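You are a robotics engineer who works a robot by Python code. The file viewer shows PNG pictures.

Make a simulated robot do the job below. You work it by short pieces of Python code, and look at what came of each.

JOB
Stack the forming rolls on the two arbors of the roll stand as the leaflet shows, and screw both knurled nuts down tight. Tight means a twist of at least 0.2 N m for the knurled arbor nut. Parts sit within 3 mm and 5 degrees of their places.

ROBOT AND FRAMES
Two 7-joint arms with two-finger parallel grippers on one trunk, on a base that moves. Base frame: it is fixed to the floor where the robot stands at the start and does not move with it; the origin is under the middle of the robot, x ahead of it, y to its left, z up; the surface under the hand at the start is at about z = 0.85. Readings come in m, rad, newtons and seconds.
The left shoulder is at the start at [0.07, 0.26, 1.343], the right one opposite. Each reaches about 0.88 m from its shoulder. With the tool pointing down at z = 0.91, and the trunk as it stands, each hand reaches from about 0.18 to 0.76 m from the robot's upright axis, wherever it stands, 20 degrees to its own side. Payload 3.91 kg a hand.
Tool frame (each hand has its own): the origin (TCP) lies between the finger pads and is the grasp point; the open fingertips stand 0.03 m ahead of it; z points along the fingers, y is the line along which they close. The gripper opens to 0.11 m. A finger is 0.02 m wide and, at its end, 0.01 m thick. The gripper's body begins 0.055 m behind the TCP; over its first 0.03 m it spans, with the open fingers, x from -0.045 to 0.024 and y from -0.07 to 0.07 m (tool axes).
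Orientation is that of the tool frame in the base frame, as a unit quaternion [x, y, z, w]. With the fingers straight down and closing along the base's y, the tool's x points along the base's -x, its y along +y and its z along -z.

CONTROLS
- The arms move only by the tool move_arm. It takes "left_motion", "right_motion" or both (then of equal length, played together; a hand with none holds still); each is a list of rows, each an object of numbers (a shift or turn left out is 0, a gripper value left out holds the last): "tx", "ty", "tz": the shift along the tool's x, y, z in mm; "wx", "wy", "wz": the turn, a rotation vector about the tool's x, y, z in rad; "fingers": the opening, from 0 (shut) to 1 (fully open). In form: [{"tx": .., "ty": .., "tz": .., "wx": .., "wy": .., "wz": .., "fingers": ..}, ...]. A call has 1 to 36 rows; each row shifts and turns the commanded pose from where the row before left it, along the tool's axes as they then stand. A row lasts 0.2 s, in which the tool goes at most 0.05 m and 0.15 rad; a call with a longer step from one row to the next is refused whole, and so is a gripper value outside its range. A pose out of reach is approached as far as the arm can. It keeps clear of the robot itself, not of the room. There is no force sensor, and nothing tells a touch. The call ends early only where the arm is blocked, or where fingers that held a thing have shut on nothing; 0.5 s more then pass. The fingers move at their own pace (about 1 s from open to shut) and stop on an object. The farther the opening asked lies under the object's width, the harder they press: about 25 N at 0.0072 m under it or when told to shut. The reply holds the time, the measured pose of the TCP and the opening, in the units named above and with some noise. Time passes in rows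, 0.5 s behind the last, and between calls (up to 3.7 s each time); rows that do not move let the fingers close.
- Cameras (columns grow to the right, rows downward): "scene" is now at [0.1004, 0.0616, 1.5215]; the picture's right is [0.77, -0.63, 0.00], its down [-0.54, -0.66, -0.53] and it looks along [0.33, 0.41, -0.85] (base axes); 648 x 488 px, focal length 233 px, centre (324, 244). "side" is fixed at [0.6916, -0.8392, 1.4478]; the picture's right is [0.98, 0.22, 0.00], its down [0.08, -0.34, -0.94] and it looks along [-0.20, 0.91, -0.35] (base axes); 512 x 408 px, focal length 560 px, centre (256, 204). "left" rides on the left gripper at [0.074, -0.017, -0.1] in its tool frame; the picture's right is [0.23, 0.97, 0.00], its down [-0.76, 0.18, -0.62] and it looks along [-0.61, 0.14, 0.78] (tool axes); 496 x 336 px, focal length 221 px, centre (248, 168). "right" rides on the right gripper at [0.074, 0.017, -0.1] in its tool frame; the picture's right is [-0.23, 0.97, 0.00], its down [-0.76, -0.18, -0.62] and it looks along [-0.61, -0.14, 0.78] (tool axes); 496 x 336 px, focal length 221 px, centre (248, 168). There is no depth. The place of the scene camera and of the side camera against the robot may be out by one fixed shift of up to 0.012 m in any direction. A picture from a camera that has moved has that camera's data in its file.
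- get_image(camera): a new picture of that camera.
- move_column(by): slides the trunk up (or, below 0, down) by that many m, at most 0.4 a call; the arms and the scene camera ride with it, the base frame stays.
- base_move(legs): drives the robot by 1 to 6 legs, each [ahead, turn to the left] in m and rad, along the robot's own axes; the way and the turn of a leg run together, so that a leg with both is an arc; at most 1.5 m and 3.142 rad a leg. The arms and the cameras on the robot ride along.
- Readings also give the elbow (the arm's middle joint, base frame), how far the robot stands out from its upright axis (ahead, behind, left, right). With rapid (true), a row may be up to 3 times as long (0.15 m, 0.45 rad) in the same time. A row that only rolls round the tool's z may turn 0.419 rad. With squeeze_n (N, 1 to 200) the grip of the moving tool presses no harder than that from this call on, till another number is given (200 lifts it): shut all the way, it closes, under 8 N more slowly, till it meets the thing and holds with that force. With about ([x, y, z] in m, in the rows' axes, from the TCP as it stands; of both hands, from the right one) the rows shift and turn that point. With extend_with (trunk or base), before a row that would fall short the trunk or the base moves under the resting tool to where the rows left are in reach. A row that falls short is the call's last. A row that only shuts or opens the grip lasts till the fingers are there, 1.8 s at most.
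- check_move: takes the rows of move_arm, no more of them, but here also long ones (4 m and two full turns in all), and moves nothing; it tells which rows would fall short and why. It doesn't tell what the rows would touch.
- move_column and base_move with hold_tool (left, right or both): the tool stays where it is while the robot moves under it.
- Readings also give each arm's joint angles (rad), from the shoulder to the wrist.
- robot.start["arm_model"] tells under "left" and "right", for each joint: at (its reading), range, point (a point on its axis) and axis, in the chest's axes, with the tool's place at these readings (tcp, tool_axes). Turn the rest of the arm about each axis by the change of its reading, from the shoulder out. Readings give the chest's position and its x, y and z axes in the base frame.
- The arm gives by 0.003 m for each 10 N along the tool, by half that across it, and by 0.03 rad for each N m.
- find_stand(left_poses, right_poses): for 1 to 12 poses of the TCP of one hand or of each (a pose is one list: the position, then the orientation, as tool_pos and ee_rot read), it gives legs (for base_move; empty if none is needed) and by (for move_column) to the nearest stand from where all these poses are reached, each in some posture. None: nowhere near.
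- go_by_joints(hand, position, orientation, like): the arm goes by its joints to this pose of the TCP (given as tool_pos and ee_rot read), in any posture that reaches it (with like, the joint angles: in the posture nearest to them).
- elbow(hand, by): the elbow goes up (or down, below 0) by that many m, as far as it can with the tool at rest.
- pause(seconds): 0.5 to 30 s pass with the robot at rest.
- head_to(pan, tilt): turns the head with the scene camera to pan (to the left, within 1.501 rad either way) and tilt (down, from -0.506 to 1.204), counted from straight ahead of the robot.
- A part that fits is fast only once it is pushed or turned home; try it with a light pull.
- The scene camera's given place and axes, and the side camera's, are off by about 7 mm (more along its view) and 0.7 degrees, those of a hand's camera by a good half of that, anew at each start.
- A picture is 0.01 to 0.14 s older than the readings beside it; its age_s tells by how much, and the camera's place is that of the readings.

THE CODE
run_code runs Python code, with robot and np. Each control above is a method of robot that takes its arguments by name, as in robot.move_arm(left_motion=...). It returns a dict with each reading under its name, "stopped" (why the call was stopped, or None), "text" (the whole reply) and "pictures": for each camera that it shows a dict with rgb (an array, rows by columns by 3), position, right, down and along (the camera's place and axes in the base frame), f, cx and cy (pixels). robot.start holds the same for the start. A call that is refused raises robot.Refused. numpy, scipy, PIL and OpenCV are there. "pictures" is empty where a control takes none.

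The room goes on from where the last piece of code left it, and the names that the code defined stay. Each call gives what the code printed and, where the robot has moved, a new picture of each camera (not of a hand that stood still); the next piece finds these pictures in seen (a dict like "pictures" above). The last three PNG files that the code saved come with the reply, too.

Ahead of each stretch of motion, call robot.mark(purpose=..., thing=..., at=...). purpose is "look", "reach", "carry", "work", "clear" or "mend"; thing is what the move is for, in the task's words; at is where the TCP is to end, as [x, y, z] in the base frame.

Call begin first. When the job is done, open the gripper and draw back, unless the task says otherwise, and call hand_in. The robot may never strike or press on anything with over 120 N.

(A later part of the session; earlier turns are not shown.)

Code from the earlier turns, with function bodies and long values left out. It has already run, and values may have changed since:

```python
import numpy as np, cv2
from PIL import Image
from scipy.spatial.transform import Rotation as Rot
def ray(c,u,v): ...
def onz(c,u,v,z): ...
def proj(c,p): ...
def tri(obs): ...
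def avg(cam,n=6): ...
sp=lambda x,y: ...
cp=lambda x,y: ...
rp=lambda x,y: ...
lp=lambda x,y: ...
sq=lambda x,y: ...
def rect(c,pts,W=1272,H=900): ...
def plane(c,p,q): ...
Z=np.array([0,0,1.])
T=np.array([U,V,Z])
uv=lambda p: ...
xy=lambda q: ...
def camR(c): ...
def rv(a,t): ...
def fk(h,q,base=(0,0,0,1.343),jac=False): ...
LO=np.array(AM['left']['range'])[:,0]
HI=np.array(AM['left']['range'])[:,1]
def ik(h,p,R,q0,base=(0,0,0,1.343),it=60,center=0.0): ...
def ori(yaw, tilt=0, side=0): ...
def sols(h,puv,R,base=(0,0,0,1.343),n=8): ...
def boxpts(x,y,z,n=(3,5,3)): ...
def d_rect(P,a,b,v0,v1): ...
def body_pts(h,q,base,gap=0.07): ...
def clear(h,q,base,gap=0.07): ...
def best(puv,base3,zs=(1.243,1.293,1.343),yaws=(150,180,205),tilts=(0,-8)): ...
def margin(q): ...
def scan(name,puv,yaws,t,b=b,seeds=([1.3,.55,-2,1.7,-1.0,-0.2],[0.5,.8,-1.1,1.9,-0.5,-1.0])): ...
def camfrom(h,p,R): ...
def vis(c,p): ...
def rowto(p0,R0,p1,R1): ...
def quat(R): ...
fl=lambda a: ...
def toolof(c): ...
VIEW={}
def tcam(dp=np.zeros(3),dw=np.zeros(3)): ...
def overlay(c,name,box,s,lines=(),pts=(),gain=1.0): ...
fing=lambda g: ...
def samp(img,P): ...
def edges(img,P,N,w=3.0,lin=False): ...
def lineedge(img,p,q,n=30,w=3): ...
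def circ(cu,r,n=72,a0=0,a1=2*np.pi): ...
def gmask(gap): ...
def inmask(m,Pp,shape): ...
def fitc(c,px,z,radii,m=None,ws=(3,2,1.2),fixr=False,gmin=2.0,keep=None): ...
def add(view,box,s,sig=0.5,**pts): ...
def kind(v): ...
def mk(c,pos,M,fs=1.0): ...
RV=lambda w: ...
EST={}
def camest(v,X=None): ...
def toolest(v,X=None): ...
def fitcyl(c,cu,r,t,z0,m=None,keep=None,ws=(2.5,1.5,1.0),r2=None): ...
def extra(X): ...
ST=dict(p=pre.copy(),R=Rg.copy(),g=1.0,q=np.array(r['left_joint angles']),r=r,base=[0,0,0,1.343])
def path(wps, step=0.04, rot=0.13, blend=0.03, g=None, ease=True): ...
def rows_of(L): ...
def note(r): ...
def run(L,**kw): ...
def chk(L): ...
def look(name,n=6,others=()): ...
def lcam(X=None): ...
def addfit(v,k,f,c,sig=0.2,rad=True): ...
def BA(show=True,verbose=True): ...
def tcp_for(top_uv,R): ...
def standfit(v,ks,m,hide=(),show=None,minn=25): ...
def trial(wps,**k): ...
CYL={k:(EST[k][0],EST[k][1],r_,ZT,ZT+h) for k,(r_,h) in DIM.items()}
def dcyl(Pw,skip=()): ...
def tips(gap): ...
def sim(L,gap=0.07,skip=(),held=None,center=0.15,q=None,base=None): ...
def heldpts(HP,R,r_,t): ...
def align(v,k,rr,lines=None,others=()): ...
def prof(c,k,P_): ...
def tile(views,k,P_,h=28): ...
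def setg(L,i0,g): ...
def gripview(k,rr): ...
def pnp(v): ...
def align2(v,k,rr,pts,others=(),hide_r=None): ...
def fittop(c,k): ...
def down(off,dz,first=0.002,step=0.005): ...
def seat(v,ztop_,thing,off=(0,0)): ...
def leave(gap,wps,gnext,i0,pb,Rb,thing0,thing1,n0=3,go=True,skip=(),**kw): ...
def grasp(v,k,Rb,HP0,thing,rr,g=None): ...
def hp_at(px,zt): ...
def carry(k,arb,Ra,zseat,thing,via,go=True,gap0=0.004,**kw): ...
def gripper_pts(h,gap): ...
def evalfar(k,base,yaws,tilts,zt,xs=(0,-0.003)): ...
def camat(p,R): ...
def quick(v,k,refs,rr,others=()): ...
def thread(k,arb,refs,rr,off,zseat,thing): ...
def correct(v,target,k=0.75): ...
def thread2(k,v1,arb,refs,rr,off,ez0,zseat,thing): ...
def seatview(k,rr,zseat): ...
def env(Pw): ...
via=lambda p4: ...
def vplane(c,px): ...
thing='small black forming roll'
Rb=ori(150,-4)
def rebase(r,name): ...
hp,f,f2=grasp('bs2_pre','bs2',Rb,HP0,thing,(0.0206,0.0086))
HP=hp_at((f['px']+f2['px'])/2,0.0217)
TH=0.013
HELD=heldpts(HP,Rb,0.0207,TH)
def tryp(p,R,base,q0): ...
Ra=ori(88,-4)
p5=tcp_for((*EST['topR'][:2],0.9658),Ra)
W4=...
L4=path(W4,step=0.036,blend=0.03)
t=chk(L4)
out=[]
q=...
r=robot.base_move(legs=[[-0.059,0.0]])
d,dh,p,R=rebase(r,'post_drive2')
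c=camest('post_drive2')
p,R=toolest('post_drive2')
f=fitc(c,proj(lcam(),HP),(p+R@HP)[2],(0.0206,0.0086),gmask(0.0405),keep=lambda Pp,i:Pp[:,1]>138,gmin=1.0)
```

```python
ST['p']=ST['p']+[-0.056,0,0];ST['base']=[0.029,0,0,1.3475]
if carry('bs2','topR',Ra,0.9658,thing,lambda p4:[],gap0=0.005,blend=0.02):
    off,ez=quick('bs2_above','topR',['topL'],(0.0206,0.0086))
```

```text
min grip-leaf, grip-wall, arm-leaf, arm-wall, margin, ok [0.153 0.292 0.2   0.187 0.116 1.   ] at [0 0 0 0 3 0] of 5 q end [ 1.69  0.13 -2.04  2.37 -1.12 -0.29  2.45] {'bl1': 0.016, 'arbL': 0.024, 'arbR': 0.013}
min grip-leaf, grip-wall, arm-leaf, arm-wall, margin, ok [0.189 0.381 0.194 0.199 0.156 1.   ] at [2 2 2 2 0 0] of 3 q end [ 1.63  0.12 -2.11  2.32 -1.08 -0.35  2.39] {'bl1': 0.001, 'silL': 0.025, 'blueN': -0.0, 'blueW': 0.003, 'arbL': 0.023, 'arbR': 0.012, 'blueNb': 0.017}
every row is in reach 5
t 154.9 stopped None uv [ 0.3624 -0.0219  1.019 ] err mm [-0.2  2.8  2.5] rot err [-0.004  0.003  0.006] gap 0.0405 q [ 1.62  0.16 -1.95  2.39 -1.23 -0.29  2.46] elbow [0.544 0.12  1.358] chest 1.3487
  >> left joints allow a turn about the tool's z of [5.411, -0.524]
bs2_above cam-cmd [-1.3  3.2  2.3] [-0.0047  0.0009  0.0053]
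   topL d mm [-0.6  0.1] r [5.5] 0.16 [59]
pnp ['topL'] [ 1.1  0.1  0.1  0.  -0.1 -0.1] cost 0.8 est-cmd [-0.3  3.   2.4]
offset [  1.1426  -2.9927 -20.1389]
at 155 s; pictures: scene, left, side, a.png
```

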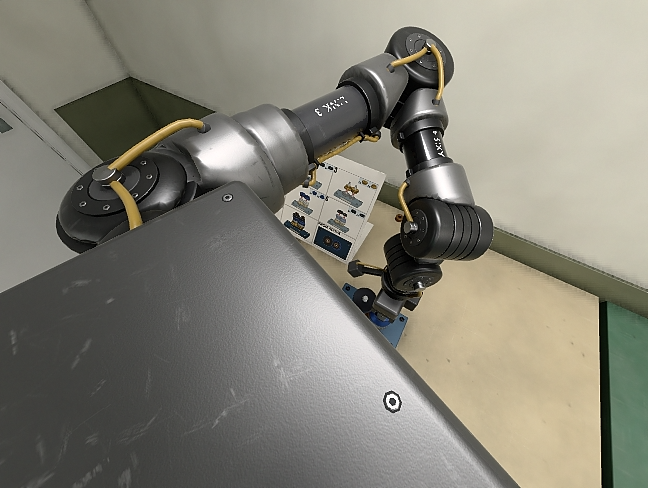

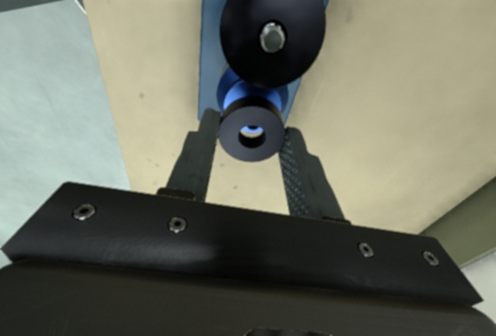

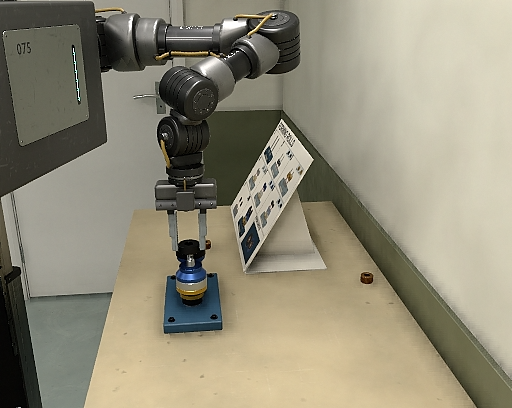

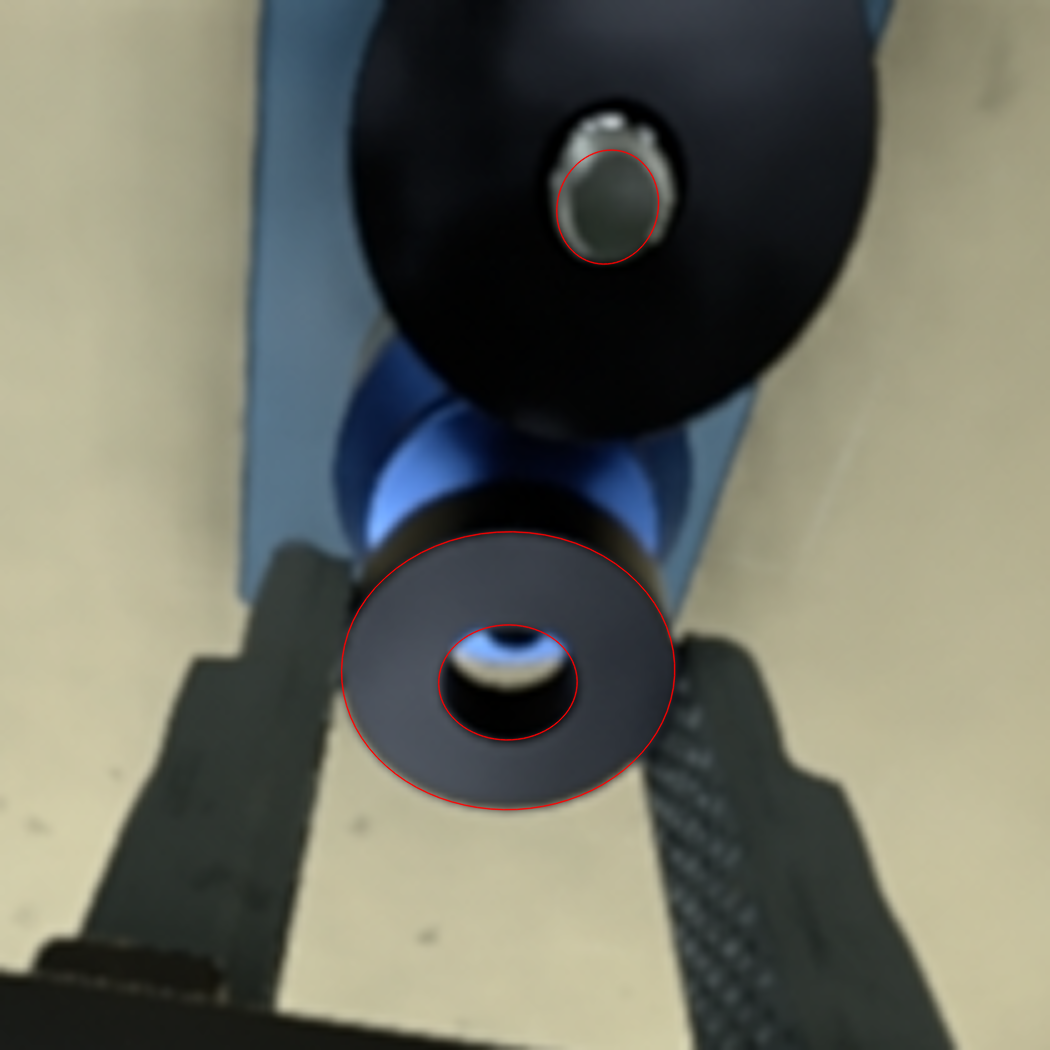

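```python
thread('bs2','topR',['topL'],(0.0206,0.0086),np.array([0.0006,-0.0018,-0.0182]),0.9658,thing)
```

```text
t 156.2 stopped None uv [ 0.3642 -0.026   1.0022] err mm [0.9 0.5 0.4] rot err [-0.004  0.003  0.006] gap 0.0405 q [ 1.58  0.16 -1.97  2.35 -1.23 -0.32  2.42] elbow [0.545 0.119 1.339] chest 1.3489
  >> left joints allow a turn about the tool's z of [5.411, -0.524]
bs2_on cam-cmd [0.7 1.4 0.6] [-0.0046  0.0024  0.008 ]
   topL d mm [ 0.9 -0.3] r [5.5] 0.08 [45]
pnp ['topL'] [-0.6 -0.4 -0.3 -0.   0.1  0.2] cost 1.7 est-cmd [0.  1.2 0.3]
offset [ 0.2661  0.5249 -3.3177]
t 157.3 stopped None uv [ 0.3635 -0.0251  0.9888] err mm [0.  0.9 0.5] rot err [-0.008  0.001  0.007] gap 0.0405 q [ 1.55  0.16 -1.99  2.32 -1.23 -0.36  2.4 ] elbow [0.545 0.119 1.327] chest 1.3489
  >> left joints allow a turn about the tool's z of [5.411, -0.524]
bs2_on2 cam-cmd [ 0.1  1.1 -0.8] [-0.0048  0.0011  0.0067]
   topL d mm [-0.  -0.2] r [5.1] 0.2 [64]
   topR d mm [0.1 0.1] r [5.4] 0.05 [72]
pnp ['topL', 'topR'] [-0.2  0.1  0.9 -0.   0.  -0.1] cost 1.1 est-cmd [-0.   1.2  0.1]
offset [ 0.0763  0.0767 10.3683]
slip px [-0.0179  0.0361]
t 157.9 stopped None uv [ 0.3635 -0.0252  0.9883] err mm [-0.1  0.8  1.4] rot err [-0.008  0.001  0.007] gap 0.0405 q [ 1.54  0.16 -1.99  2.32 -1.23 -0.36  2.4 ] elbow [0.542 0.122 1.325] chest 1.3489
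  >> left joints allow a turn about the tool's z of [5.236, -0.524]
bs2_seat cam-cmd [0.1 1.  0. ] [-0.0045  0.0018  0.007 ]
top at [ 0.3637 -0.0251  0.9659] expected 0.9658
at 158 s; pictures: scene, left, side, a.png, b.png
```

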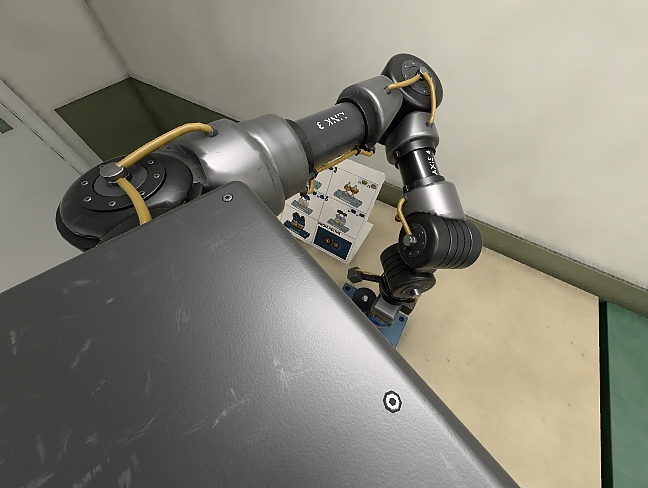

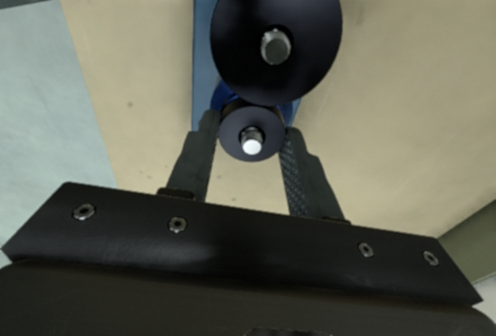

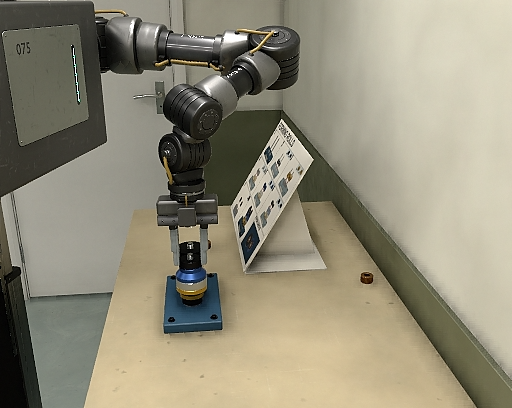

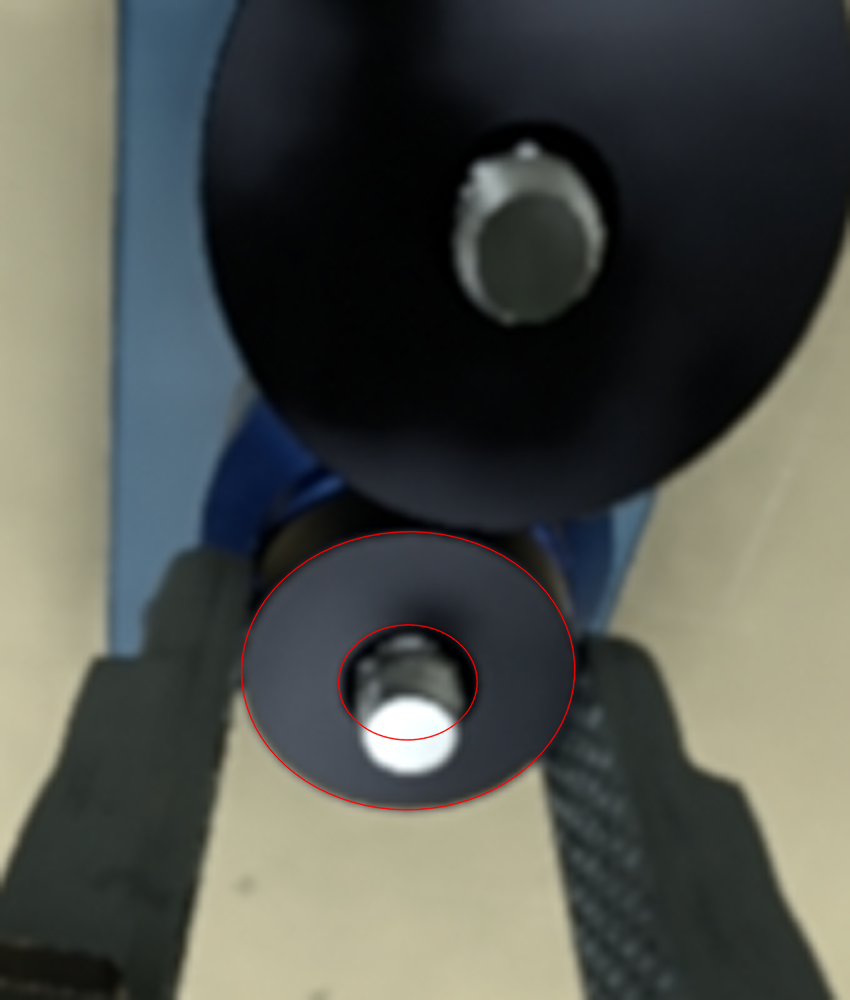

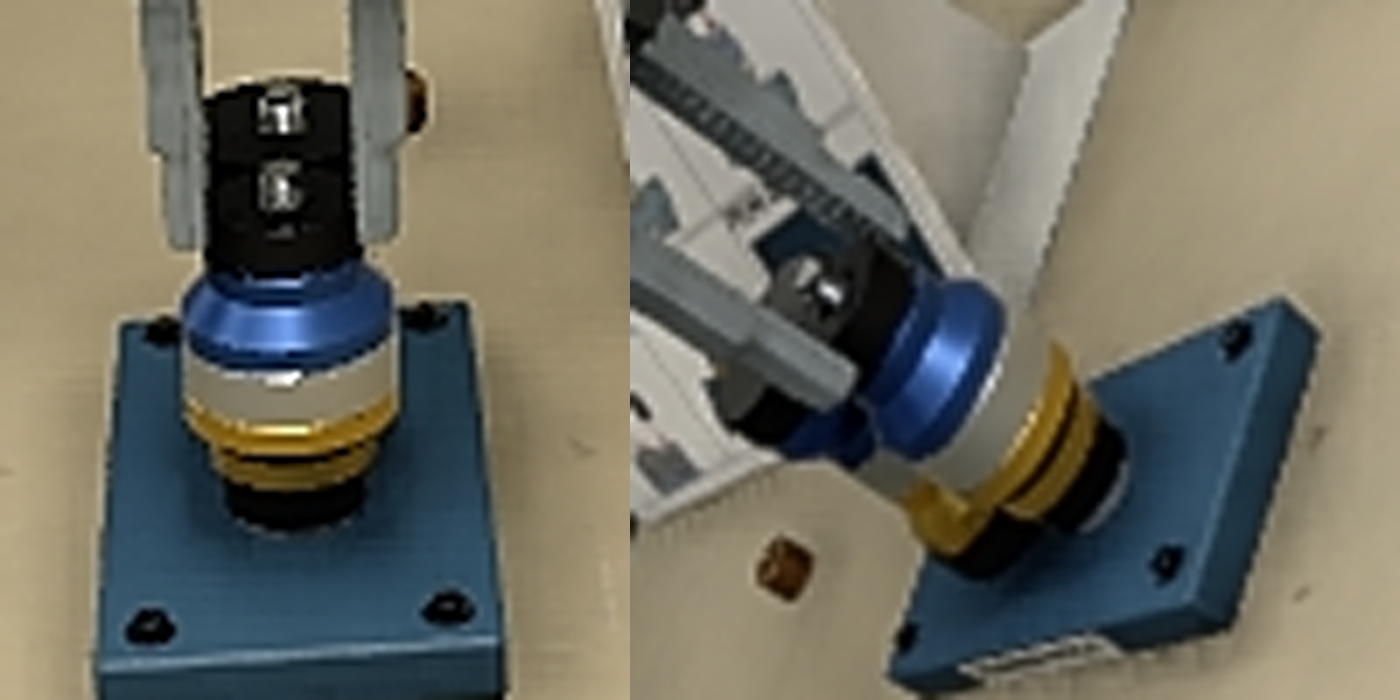

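```python
CYL['bs2']=(*EST['topR'][:2],0.0207,0.953,0.966)
def leafpt(a,b): # a: 0 left..1 right, b: 0 top..1 bottom
    return np.stack([0.634+(0.479-0.634)*b,0.554+(0.123-0.554)*a,1.116+(0.85-1.116)*b],-1)@T
res=[]
for v in VIEW:
    try: c=camest(v)
    except Exception as e: continue
    P=leafpt(np.array([0.02,0.33,0.33,0.02]),np.array([0.72,0.72,0.98,0.98]))
    if ((P-c['position'])@np.array(c['along'])).min()<0.02: continue
    px=proj(c,P);h,w=c['rgb'].shape[:2]
    if px.min()>-5 and px[:,0].max()<w+5 and px[:,1].max()<(h if kind(v)not in('left','right') else 215): res.append((cv2.contourArea(px.astype(np.float32)),v))
res.sort(reverse=True);print(res[:8])
def rect(v,a0=0,a1=1,b0=0,b1=1,W=1200):
    c=camest(v);H=int(W*(b1-b0)*0.308/((a1-a0)*0.431));A,B=np.meshgrid(np.linspace(a0,a1,W),np.linspace(b0,b1,H));px=proj(c,leafpt(A.ravel(),B.ravel())).reshape(H,W,2).astype(np.float32)
    return np.clip(cv2.remap(c['rgb'].astype(np.float32),px[...,0]-0.5,px[...,1]-0.5,cv2.INTER_CUBIC)*1.2,0,255).astype(np.uint8)
Image.fromarray(rect(res[0][1])).save('a.png');Image.fromarray(rect(res[1][1],0,0.67,0.65,1)).save('b.png')
```

```text
[(3378.3769819289446, 'start'), (656.5339794959873, 'bs1_pre_scene'), (654.7152560327668, 'start_scene'), (382.24945055507123, 'bs1_over_right'), (381.93635041001835, 'goldN_seat_right'), (381.8595871757716, 'bs1_pre_right'), (381.82384753653605, 'bs1_seat_right'), (381.80392936163116, 'bl2_seat_right')]
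at 158 s; pictures: a.png, b.png
```

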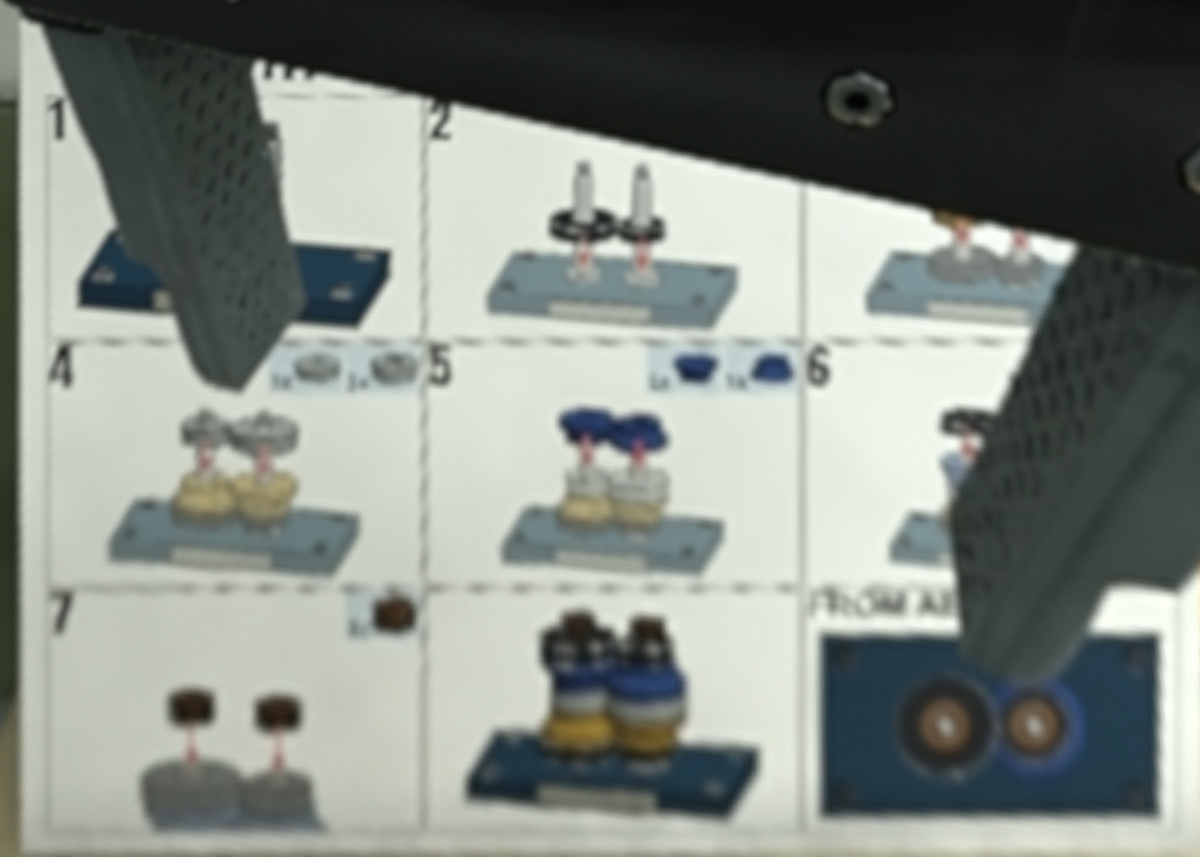

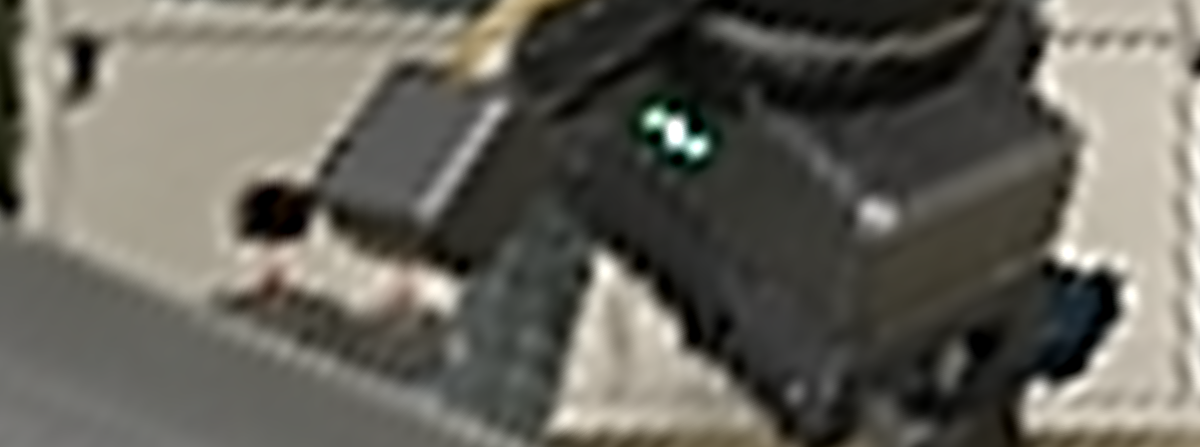

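```python
c=camest('entry2');f=fitc(c,proj(c,xy(EST['nut2'])),EST['nut2'][2],(0.0134,0.006),keep=lambda Pp,i:(Pp[:,1]>108)|(i==1));print((f['cu']-EST['nut2'])*1000,f['r'],f['rms'])
overlay(c,'a.png',(245,75,310,140),14,f['lines']+[proj(c,circ((*f['cu'][:2],0.8498),0.0134,73,0,6.37))],gain=1.6)
for o in evalfar('nut2',tuple(ST['base']),(150,160,170,180),(0,-1,-2,-3),0.0195,(0,)): print(o)
Rb=ori(168,-2);HP0=np.array([0,0,0.0195]);pb=xy(EST['nut2'])-Rb@HP0
p0=uv(ST['p']);R0=ST['R']
W=[(xy((p0[0],p0[1],1.022)),R0),(xy((0.50,-0.03,1.02)),ori(115,-3)),(xy((0.69,0.0,0.97)),ori(160,-2)),(xy((0.738,0.055,0.922)),Rb)]
leave(0.056,W,0.044,4,pb,Rb,thing,'knurled arbor nut',go=False,blend=0.025)
```

```text
[-0.7018  0.3679  0.    ] [0.0135 0.0062] 0.18308274487312556
(0.0112, 180, -3, 0, array([0.069, 0.011, 0.024, 0.019]), array([ 1.29,  0.26, -1.83,  0.57, -1.12,  0.09,  2.29]))
(0.0098, 180, -2, 0, array([0.07 , 0.01 , 0.026, 0.016]), array([ 1.3 ,  0.23, -1.9 ,  0.53, -1.11,  0.17,  2.29]))
(0.0096, 170, -3, 0, array([0.076, 0.01 , 0.024, 0.019]), array([ 1.3 ,  0.26, -1.87,  0.6 , -1.1 ,  0.12,  2.14]))
(0.0091, 160, -3, 0, array([0.078, 0.009, 0.024, 0.019]), array([ 1.31,  0.27, -1.91,  0.63, -1.08,  0.15,  2.  ]))
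(0.0085, 170, -2, 0, array([0.076, 0.009, 0.026, 0.016]), array([ 1.31,  0.24, -1.93,  0.56, -1.09,  0.19,  2.15]))
(0.0084, 180, -1, 0, array([0.07 , 0.008, 0.029, 0.012]), array([ 1.31,  0.2 , -2.  ,  0.49, -1.09,  0.27,  2.32]))
(0.0083, 160, -2, 0, array([0.079, 0.008, 0.026, 0.015]), array([ 1.32,  0.24, -1.97,  0.58, -1.07,  0.22,  2.  ]))
(0.0076, 170, -1, 0, array([0.077, 0.008, 0.029, 0.012]), array([ 1.32,  0.21, -2.02,  0.52, -1.08,  0.28,  2.17]))
(0.0075, 160, -1, 0, array([0.08 , 0.008, 0.029, 0.012]), array([ 1.33,  0.21, -2.05,  0.54, -1.06,  0.3 ,  2.02]))
(0.0072, 180, 0, 0, array([0.07 , 0.007, 0.031, 0.008]), array([ 1.33,  0.17, -2.12,  0.48, -1.05,  0.38,  2.37]))
(0.0068, 160, 0, 0, array([0.082, 0.007, 0.031, 0.008]), array([ 1.34,  0.18, -2.16,  0.51, -1.03,  0.4 ,  2.06]))
(0.0068, 170, 0, 0, array([0.077, 0.007, 0.031, 0.008]), array([ 1.33,  0.18, -2.14,  0.49, -1.04,  0.39,  2.22]))
(0.0036, 150, -3, 0, array([0.073, 0.004, 0.024, 0.018]), array([ 1.32,  0.27, -1.95,  0.64, -1.05,  0.18,  1.85]))
(0.0024, 150, -2, 0, array([0.074, 0.002, 0.027, 0.015]), array([ 1.33,  0.24, -2.01,  0.6 , -1.05,  0.25,  1.86]))
(0.0013, 150, -1, 0, array([0.076, 0.001, 0.029, 0.012]), array([ 1.34,  0.21, -2.08,  0.56, -1.04,  0.32,  1.87]))
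(0.0001, 150, 0, 0, array([0.077, 0.   , 0.031, 0.008]), array([ 1.34,  0.18, -2.17,  0.53, -1.01,  0.41,  1.91]))
min grip-leaf, grip-wall, arm-leaf, arm-wall, margin, ok [0.07  0.008 0.028 0.015 0.164 1.   ] at [13 15 15 15  1  0] of 16 q end [ 1.34  0.24 -2.06  0.62 -1.03  0.26  2.21] {'bs2': 0.007, 'bl1': 0.022, 'nut2': 0.008, 'blueN': 0.007, 'blueW': 0.024, 'arbR': 0.014, 'blueNb': 0.02}
every row is in reach 14
at 158 s; pictures: scene, side, a.png
```

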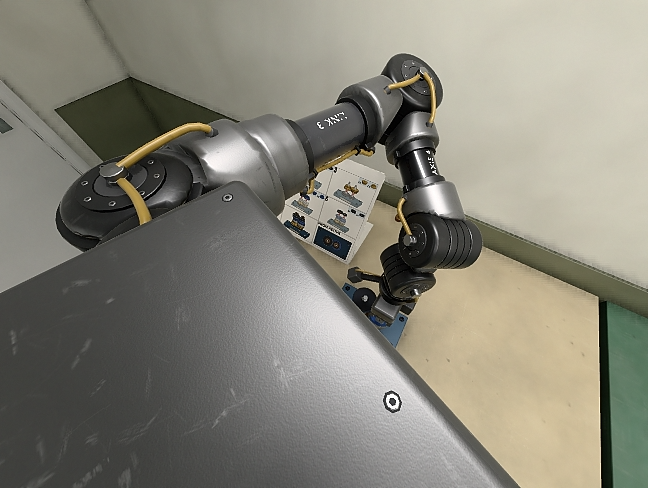

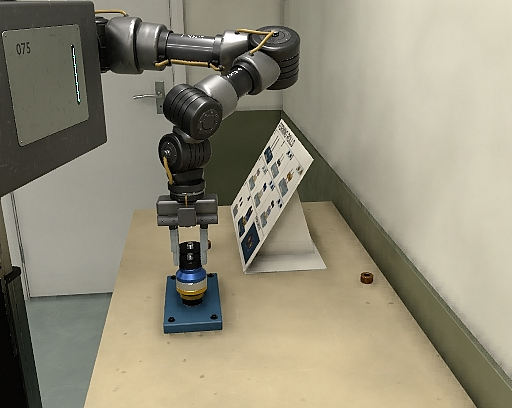

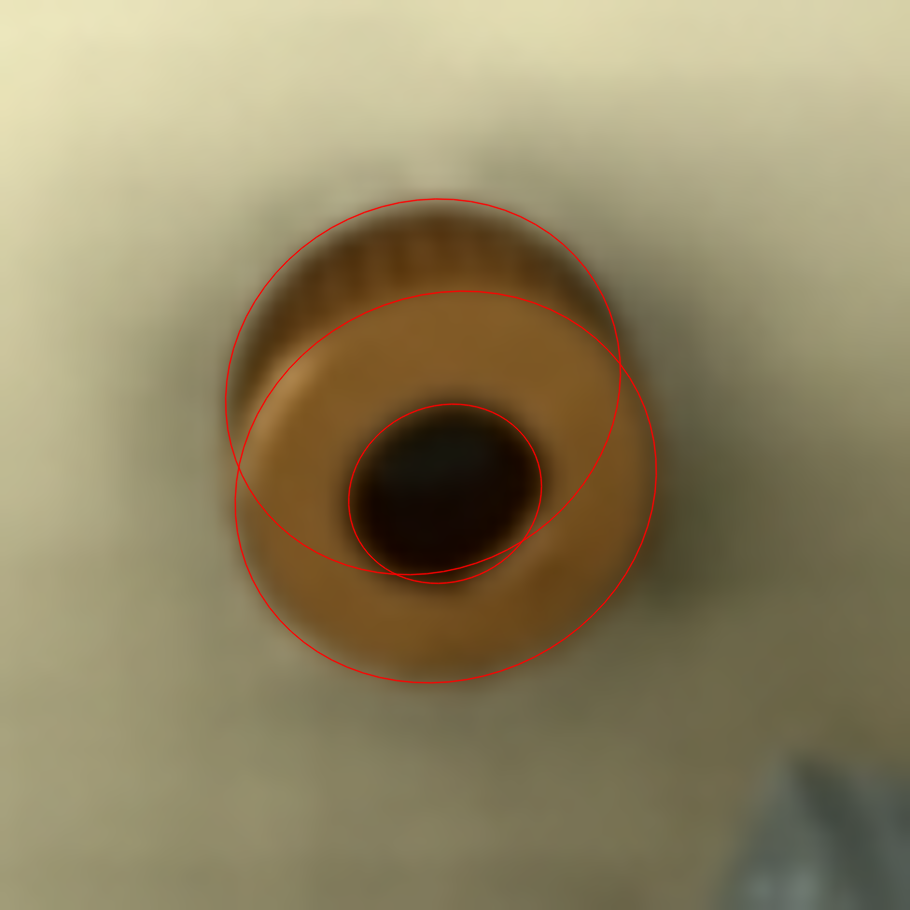

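```python
EST['nut2'][:2]=(EST['nut2'][:2]+f['cu'][:2])/2
Rb=ori(175,-2);pb=xy(EST['nut2'])-Rb@HP0
W=[(xy((p0[0],p0[1],1.022)),R0),(xy((0.50,-0.03,1.02)),ori(115,-3)),(xy((0.68,0.005,0.972)),ori(160,-2)),(xy((0.738,0.056,0.915)),Rb)]
if leave(0.056,W,0.044,4,pb,Rb,'small black forming roll','knurled arbor nut',go=True,blend=0.025):
    thing='knurled arbor nut'
    c=look('nut2_pre',others=('side','right'))
    f=fitc(c,proj(c,xy(EST['nut2'])),EST['nut2'][2],(0.0062,));print((f['cu']-EST['nut2'])*1000,f['r'],f['rms'])
    overlay(c,'a.png',(170,50,340,190),7,f['lines']+[proj(c,circ((*f['cu'][:2],z_),0.0134,73,0,6.37)) for z_ in (0.8498,EST['nut2'][2])],gain=1.6)
    cs=camest('nut2_pre_side')
    overlay(cs,'b.png',(300,90,440,310),5,[proj(cs,np.array([xy((a[0],0.056,a[1])) for a in [(0.793,0.85),(0.793,0.94),(0.805,0.94),(0.805,1.3)]]))],gain=1.3)
    Image.fromarray(np.hstack([overlay(VIEW['nut2_pre_side'],None,(150,230,240,330),7),overlay(VIEW['nut2_pre_right'],None,(120,10,230,110),7)])).save('c.png')
```

```text
min grip-leaf, grip-wall, arm-leaf, arm-wall, margin, ok [0.067 0.009 0.028 0.016 0.163 1.   ] at [ 9 15 15 15  1  0] of 16 q end [ 1.34  0.24 -2.03  0.61 -1.04  0.25  2.31] {'bs2': 0.007, 'bl1': 0.022, 'nut2': 0.008, 'blueN': 0.007, 'blueW': 0.024, 'arbR': 0.014, 'blueNb': 0.02}
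every row is in reach 14
t 159.7 stopped None uv [ 0.425  -0.0269  1.0213] err mm [0.8 0.9 0.2] rot err [-0.003 -0.001  0.006] gap 0.0563 q [ 1.65  0.28 -1.94  2.23 -1.2  -0.2   2.4 ] elbow [0.553 0.166 1.367] chest 1.3479
  >> left joints allow a turn about the tool's z of [5.411, -0.524]
t 162.4 stopped None uv [0.7381 0.0554 0.9159] err mm [ 0.1 -0.6  0.9] rot err [ 0.001 -0.003  0.004] gap 0.0445 q [ 1.42  0.32 -2.02  0.83 -1.07  0.18  2.41] elbow [0.551 0.182 1.28 ] chest 1.3479
  >> left joints allow a turn about the tool's z of [5.76, -1.047]
nut2_pre cam-cmd [0.5 0.  1.6] [ 0.0013 -0.0021  0.0041]
[ 0.7247 -0.7969  0.    ] [0.0062] 0.2406200403423597
at 162 s; pictures: scene, left, side, a.png, b.png, c.png
```

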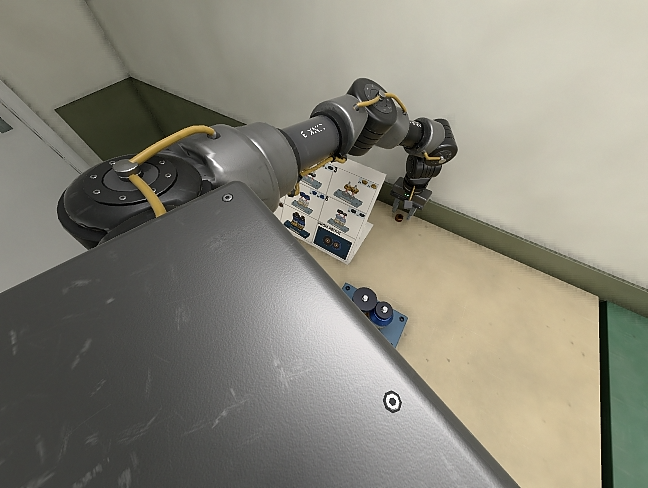

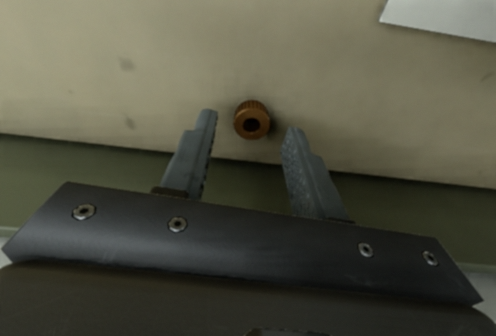

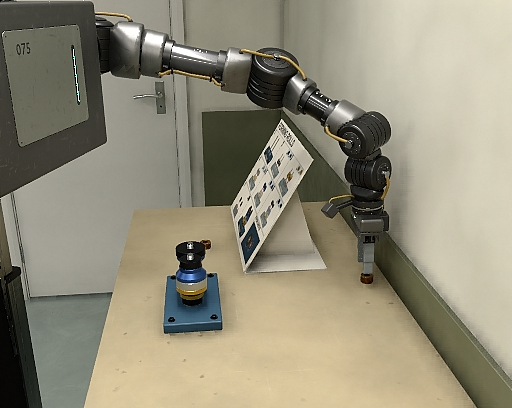

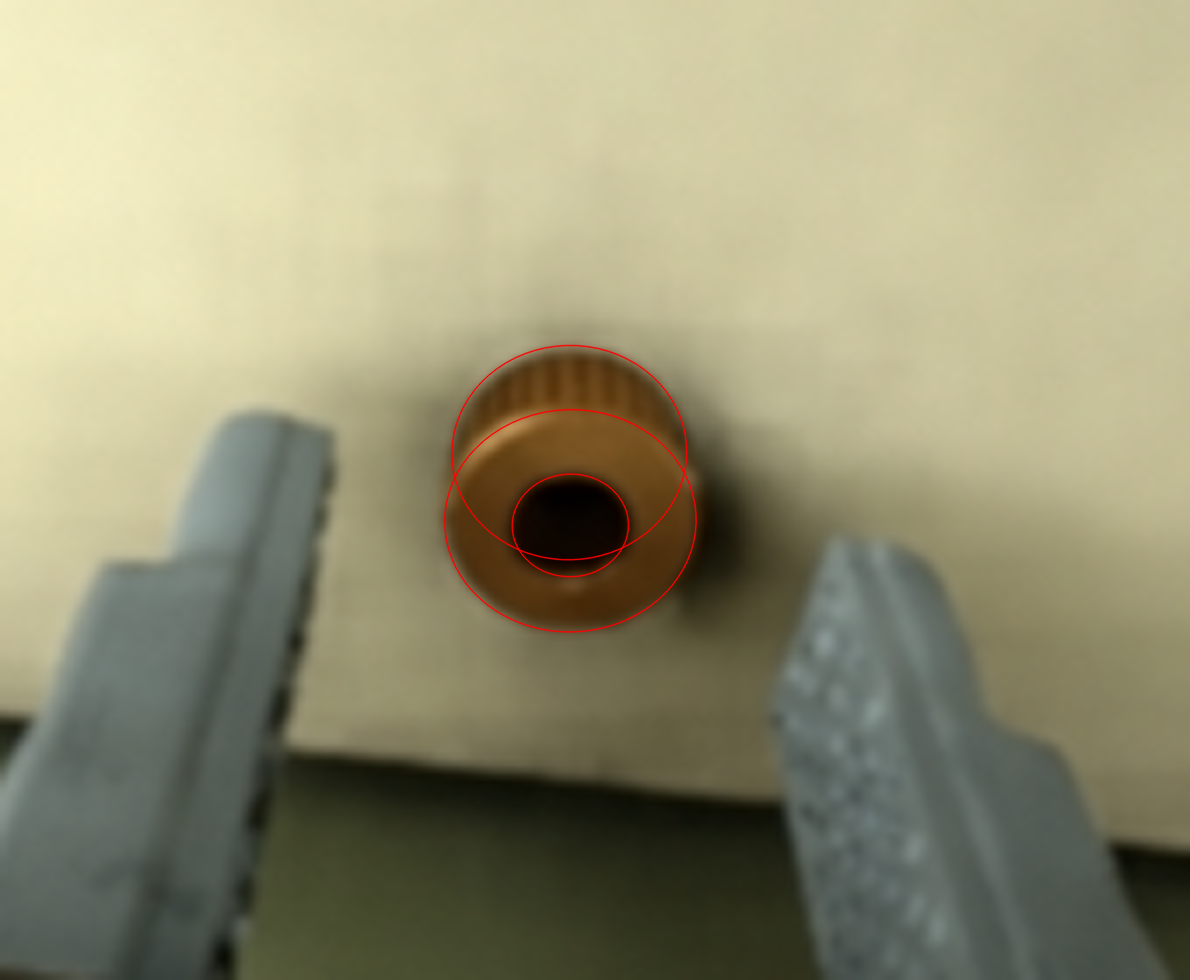

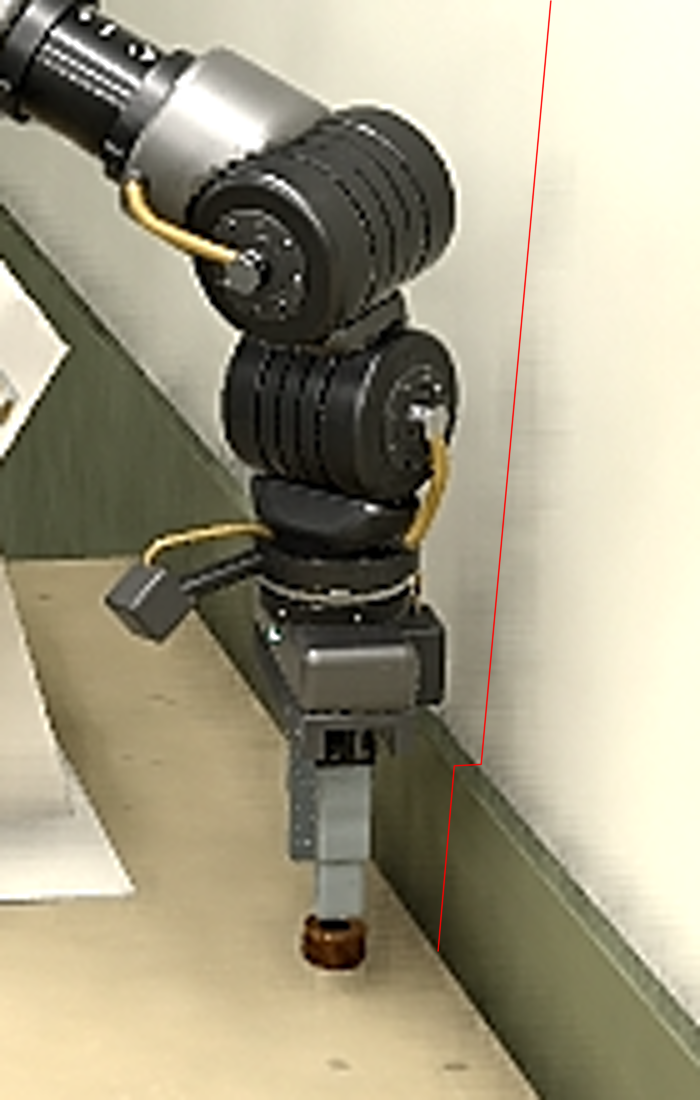

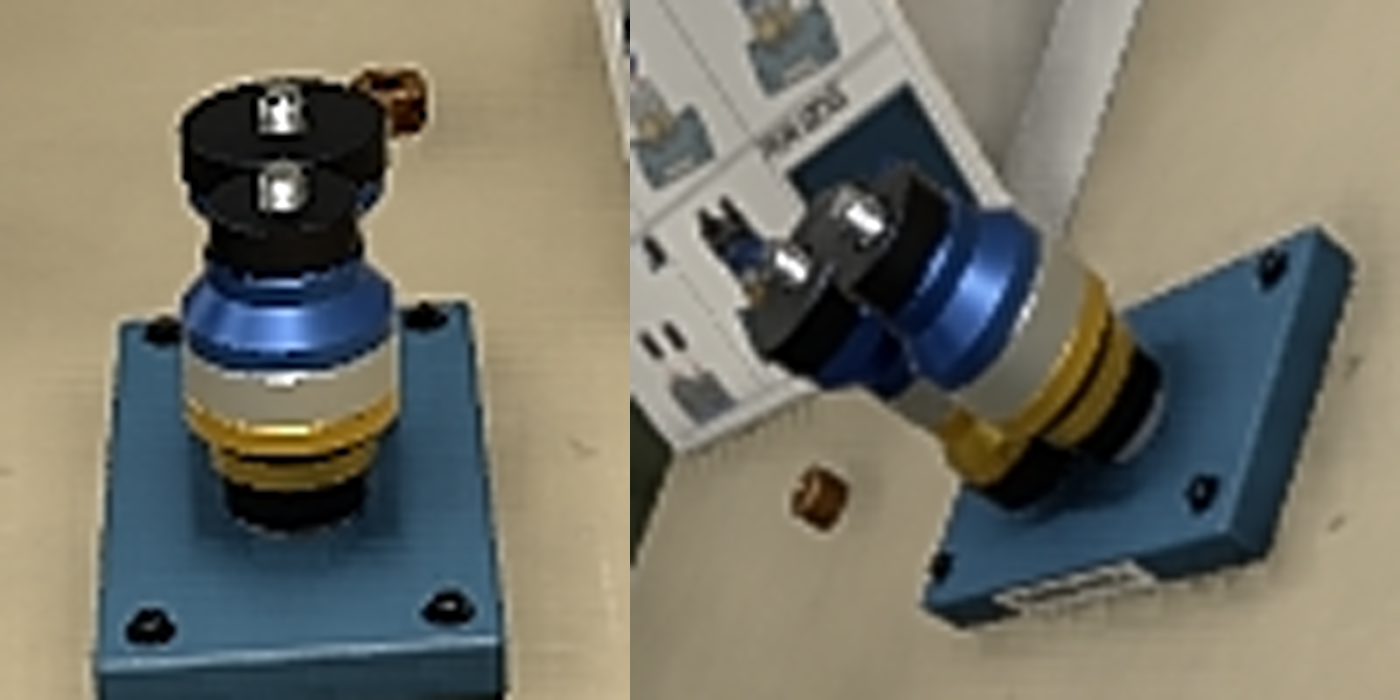

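```python
EST['nut2'][:2]=f['cu'][:2]
Rb=ori(175,-1.3);pb=xy(EST['nut2'])-Rb@np.array([0.0001,0,0.0195])-xy((0.0015,0,0.0003))
L=path([(pb+0.013*Z,Rb),(pb,Rb)],step=0.012,blend=0.005);sim(L,gap=0.044);t=chk(L);print(t)
def nutfit(v,px,z,gap,show=True,r0=0.0062):
    c=camest(v);p,R=toolest(v);m=gmask(gap)
    f1=fitc(c,px,z,(r0,),m);f=fitc(c,f1['px'],z,(0.0133,f1['r'][0]),m,keep=lambda Pp,i:(Pp[:,1]>f1['px'][1]+3)|(i==1))
    hp=R.T@(xy(f['cu'])-p);print('nut',f['cu'],f['px'],f1['px'],f['r'],f['rms'].round(2),'in tool',hp)
    if show: overlay(c,'a.png',(190,80,315,190),9,f['lines']+[proj(c,circ((*f['cu'][:2],z-0.0156),0.0133,73,0,6.37))],gain=1.6)
    return hp,f,f1
if t=='every row is in reach':
    run(L);c=look('nut2_at');hp,f,f1=nutfit('nut2_at',proj(c,xy(EST['nut2'])),EST['nut2'][2],0.0445)
```

```text
min grip-leaf, grip-wall, arm-leaf, arm-wall, margin, ok [0.072 0.008 0.028 0.014 0.383 1.   ] at [3 3 3 2 0 0] of 4 q end [ 1.33  0.22 -2.01  0.56 -1.07  0.26  2.28] {'nut2': 0.008}
every row is in reach
t 163.7 stopped None uv [0.7445 0.0571 0.8865] err mm [ 0.2 -0.2  2. ] rot err [-0.001 -0.002  0.002] gap 0.0445 q [ 1.35  0.23 -2.07  0.61 -1.03  0.28  2.33] elbow [0.537 0.153 1.251] chest 1.3479
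  >> left joints allow a turn about the tool's z of [5.76, -1.396]
nut2_at cam-cmd [ 0.4 -0.4  0.6] [-0.0001 -0.004   0.0041]
nut [0.746  0.0578 0.8653] [252.1327 141.3718] [252.0823 141.4843] [0.0133 0.0063] 0.16 in tool [-0.0009  0.0009  0.0205]
at 164 s; pictures: scene, left, side, a.png
```

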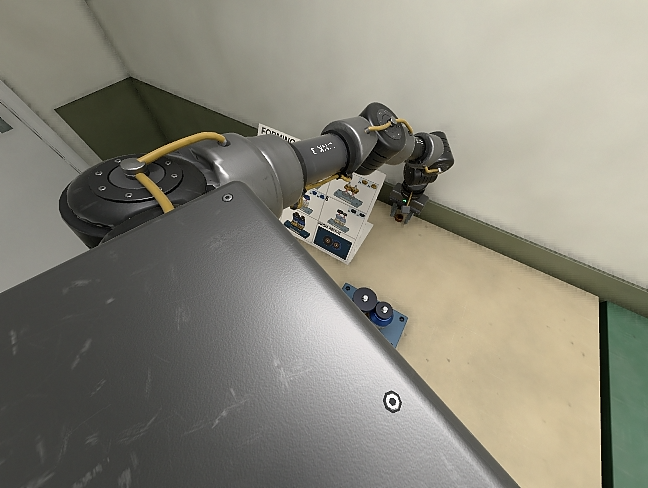

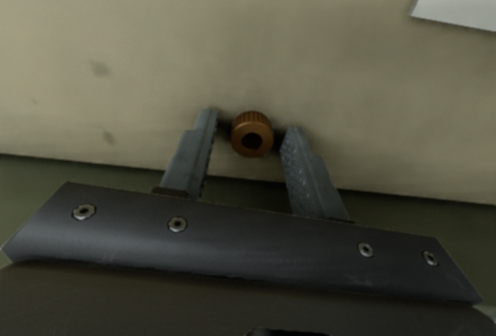

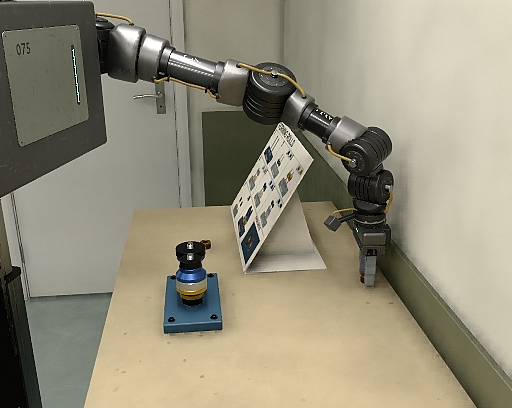

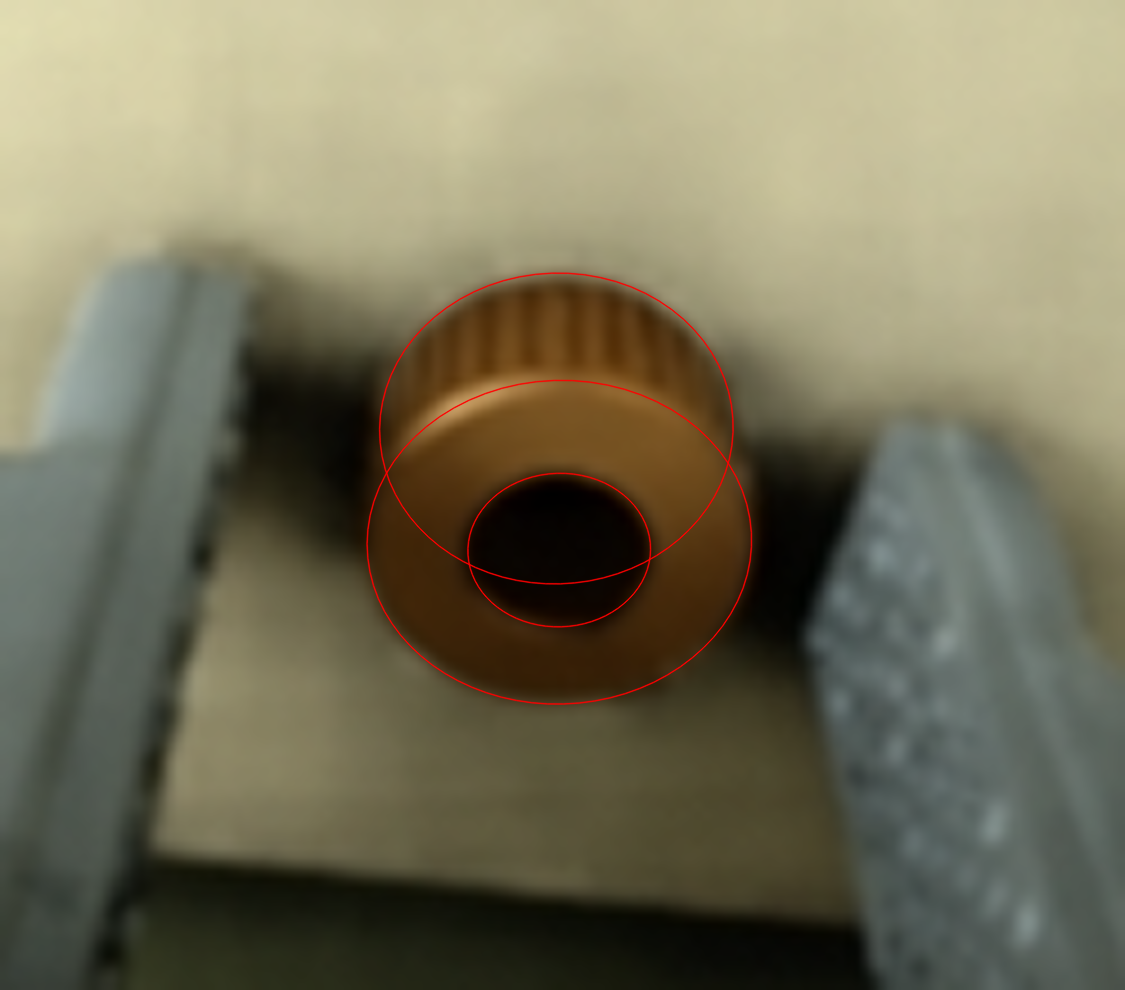

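```python
pg=ST['p']+xy((0.0007,0.0005,-0.001))
run([(pg,Rb,0.036/0.11),(pg,Rb,0.0)])
c=look('nut2_grip');hp,f,f1=nutfit('nut2_grip',proj(c,xy(EST['nut2'])),EST['nut2'][2],ST['r']['left_finger_gap'])
```

```text
t 164.5 stopped None uv [0.7456 0.0575 0.8861] err mm [ 0.7 -0.3  2.6] rot err [-0.003 -0.002  0.002] gap 0.0259 q [ 1.34  0.22 -2.08  0.6  -1.03  0.29  2.33] elbow [0.54  0.153 1.25 ] chest 1.3479
  >> left joints allow a turn about the tool's z of [5.76, -1.396]
nut2_grip cam-cmd [0.4 0.2 3.6] [-0.0015 -0.0026  0.0032]
nut [0.7467 0.0579 0.8653] [251.1355 140.2706] [251.0927 140.2603] [0.013  0.0066] 0.13 in tool [-0.0007  0.0003  0.0213]
at 165 s; pictures: scene, left, side, a.png
```

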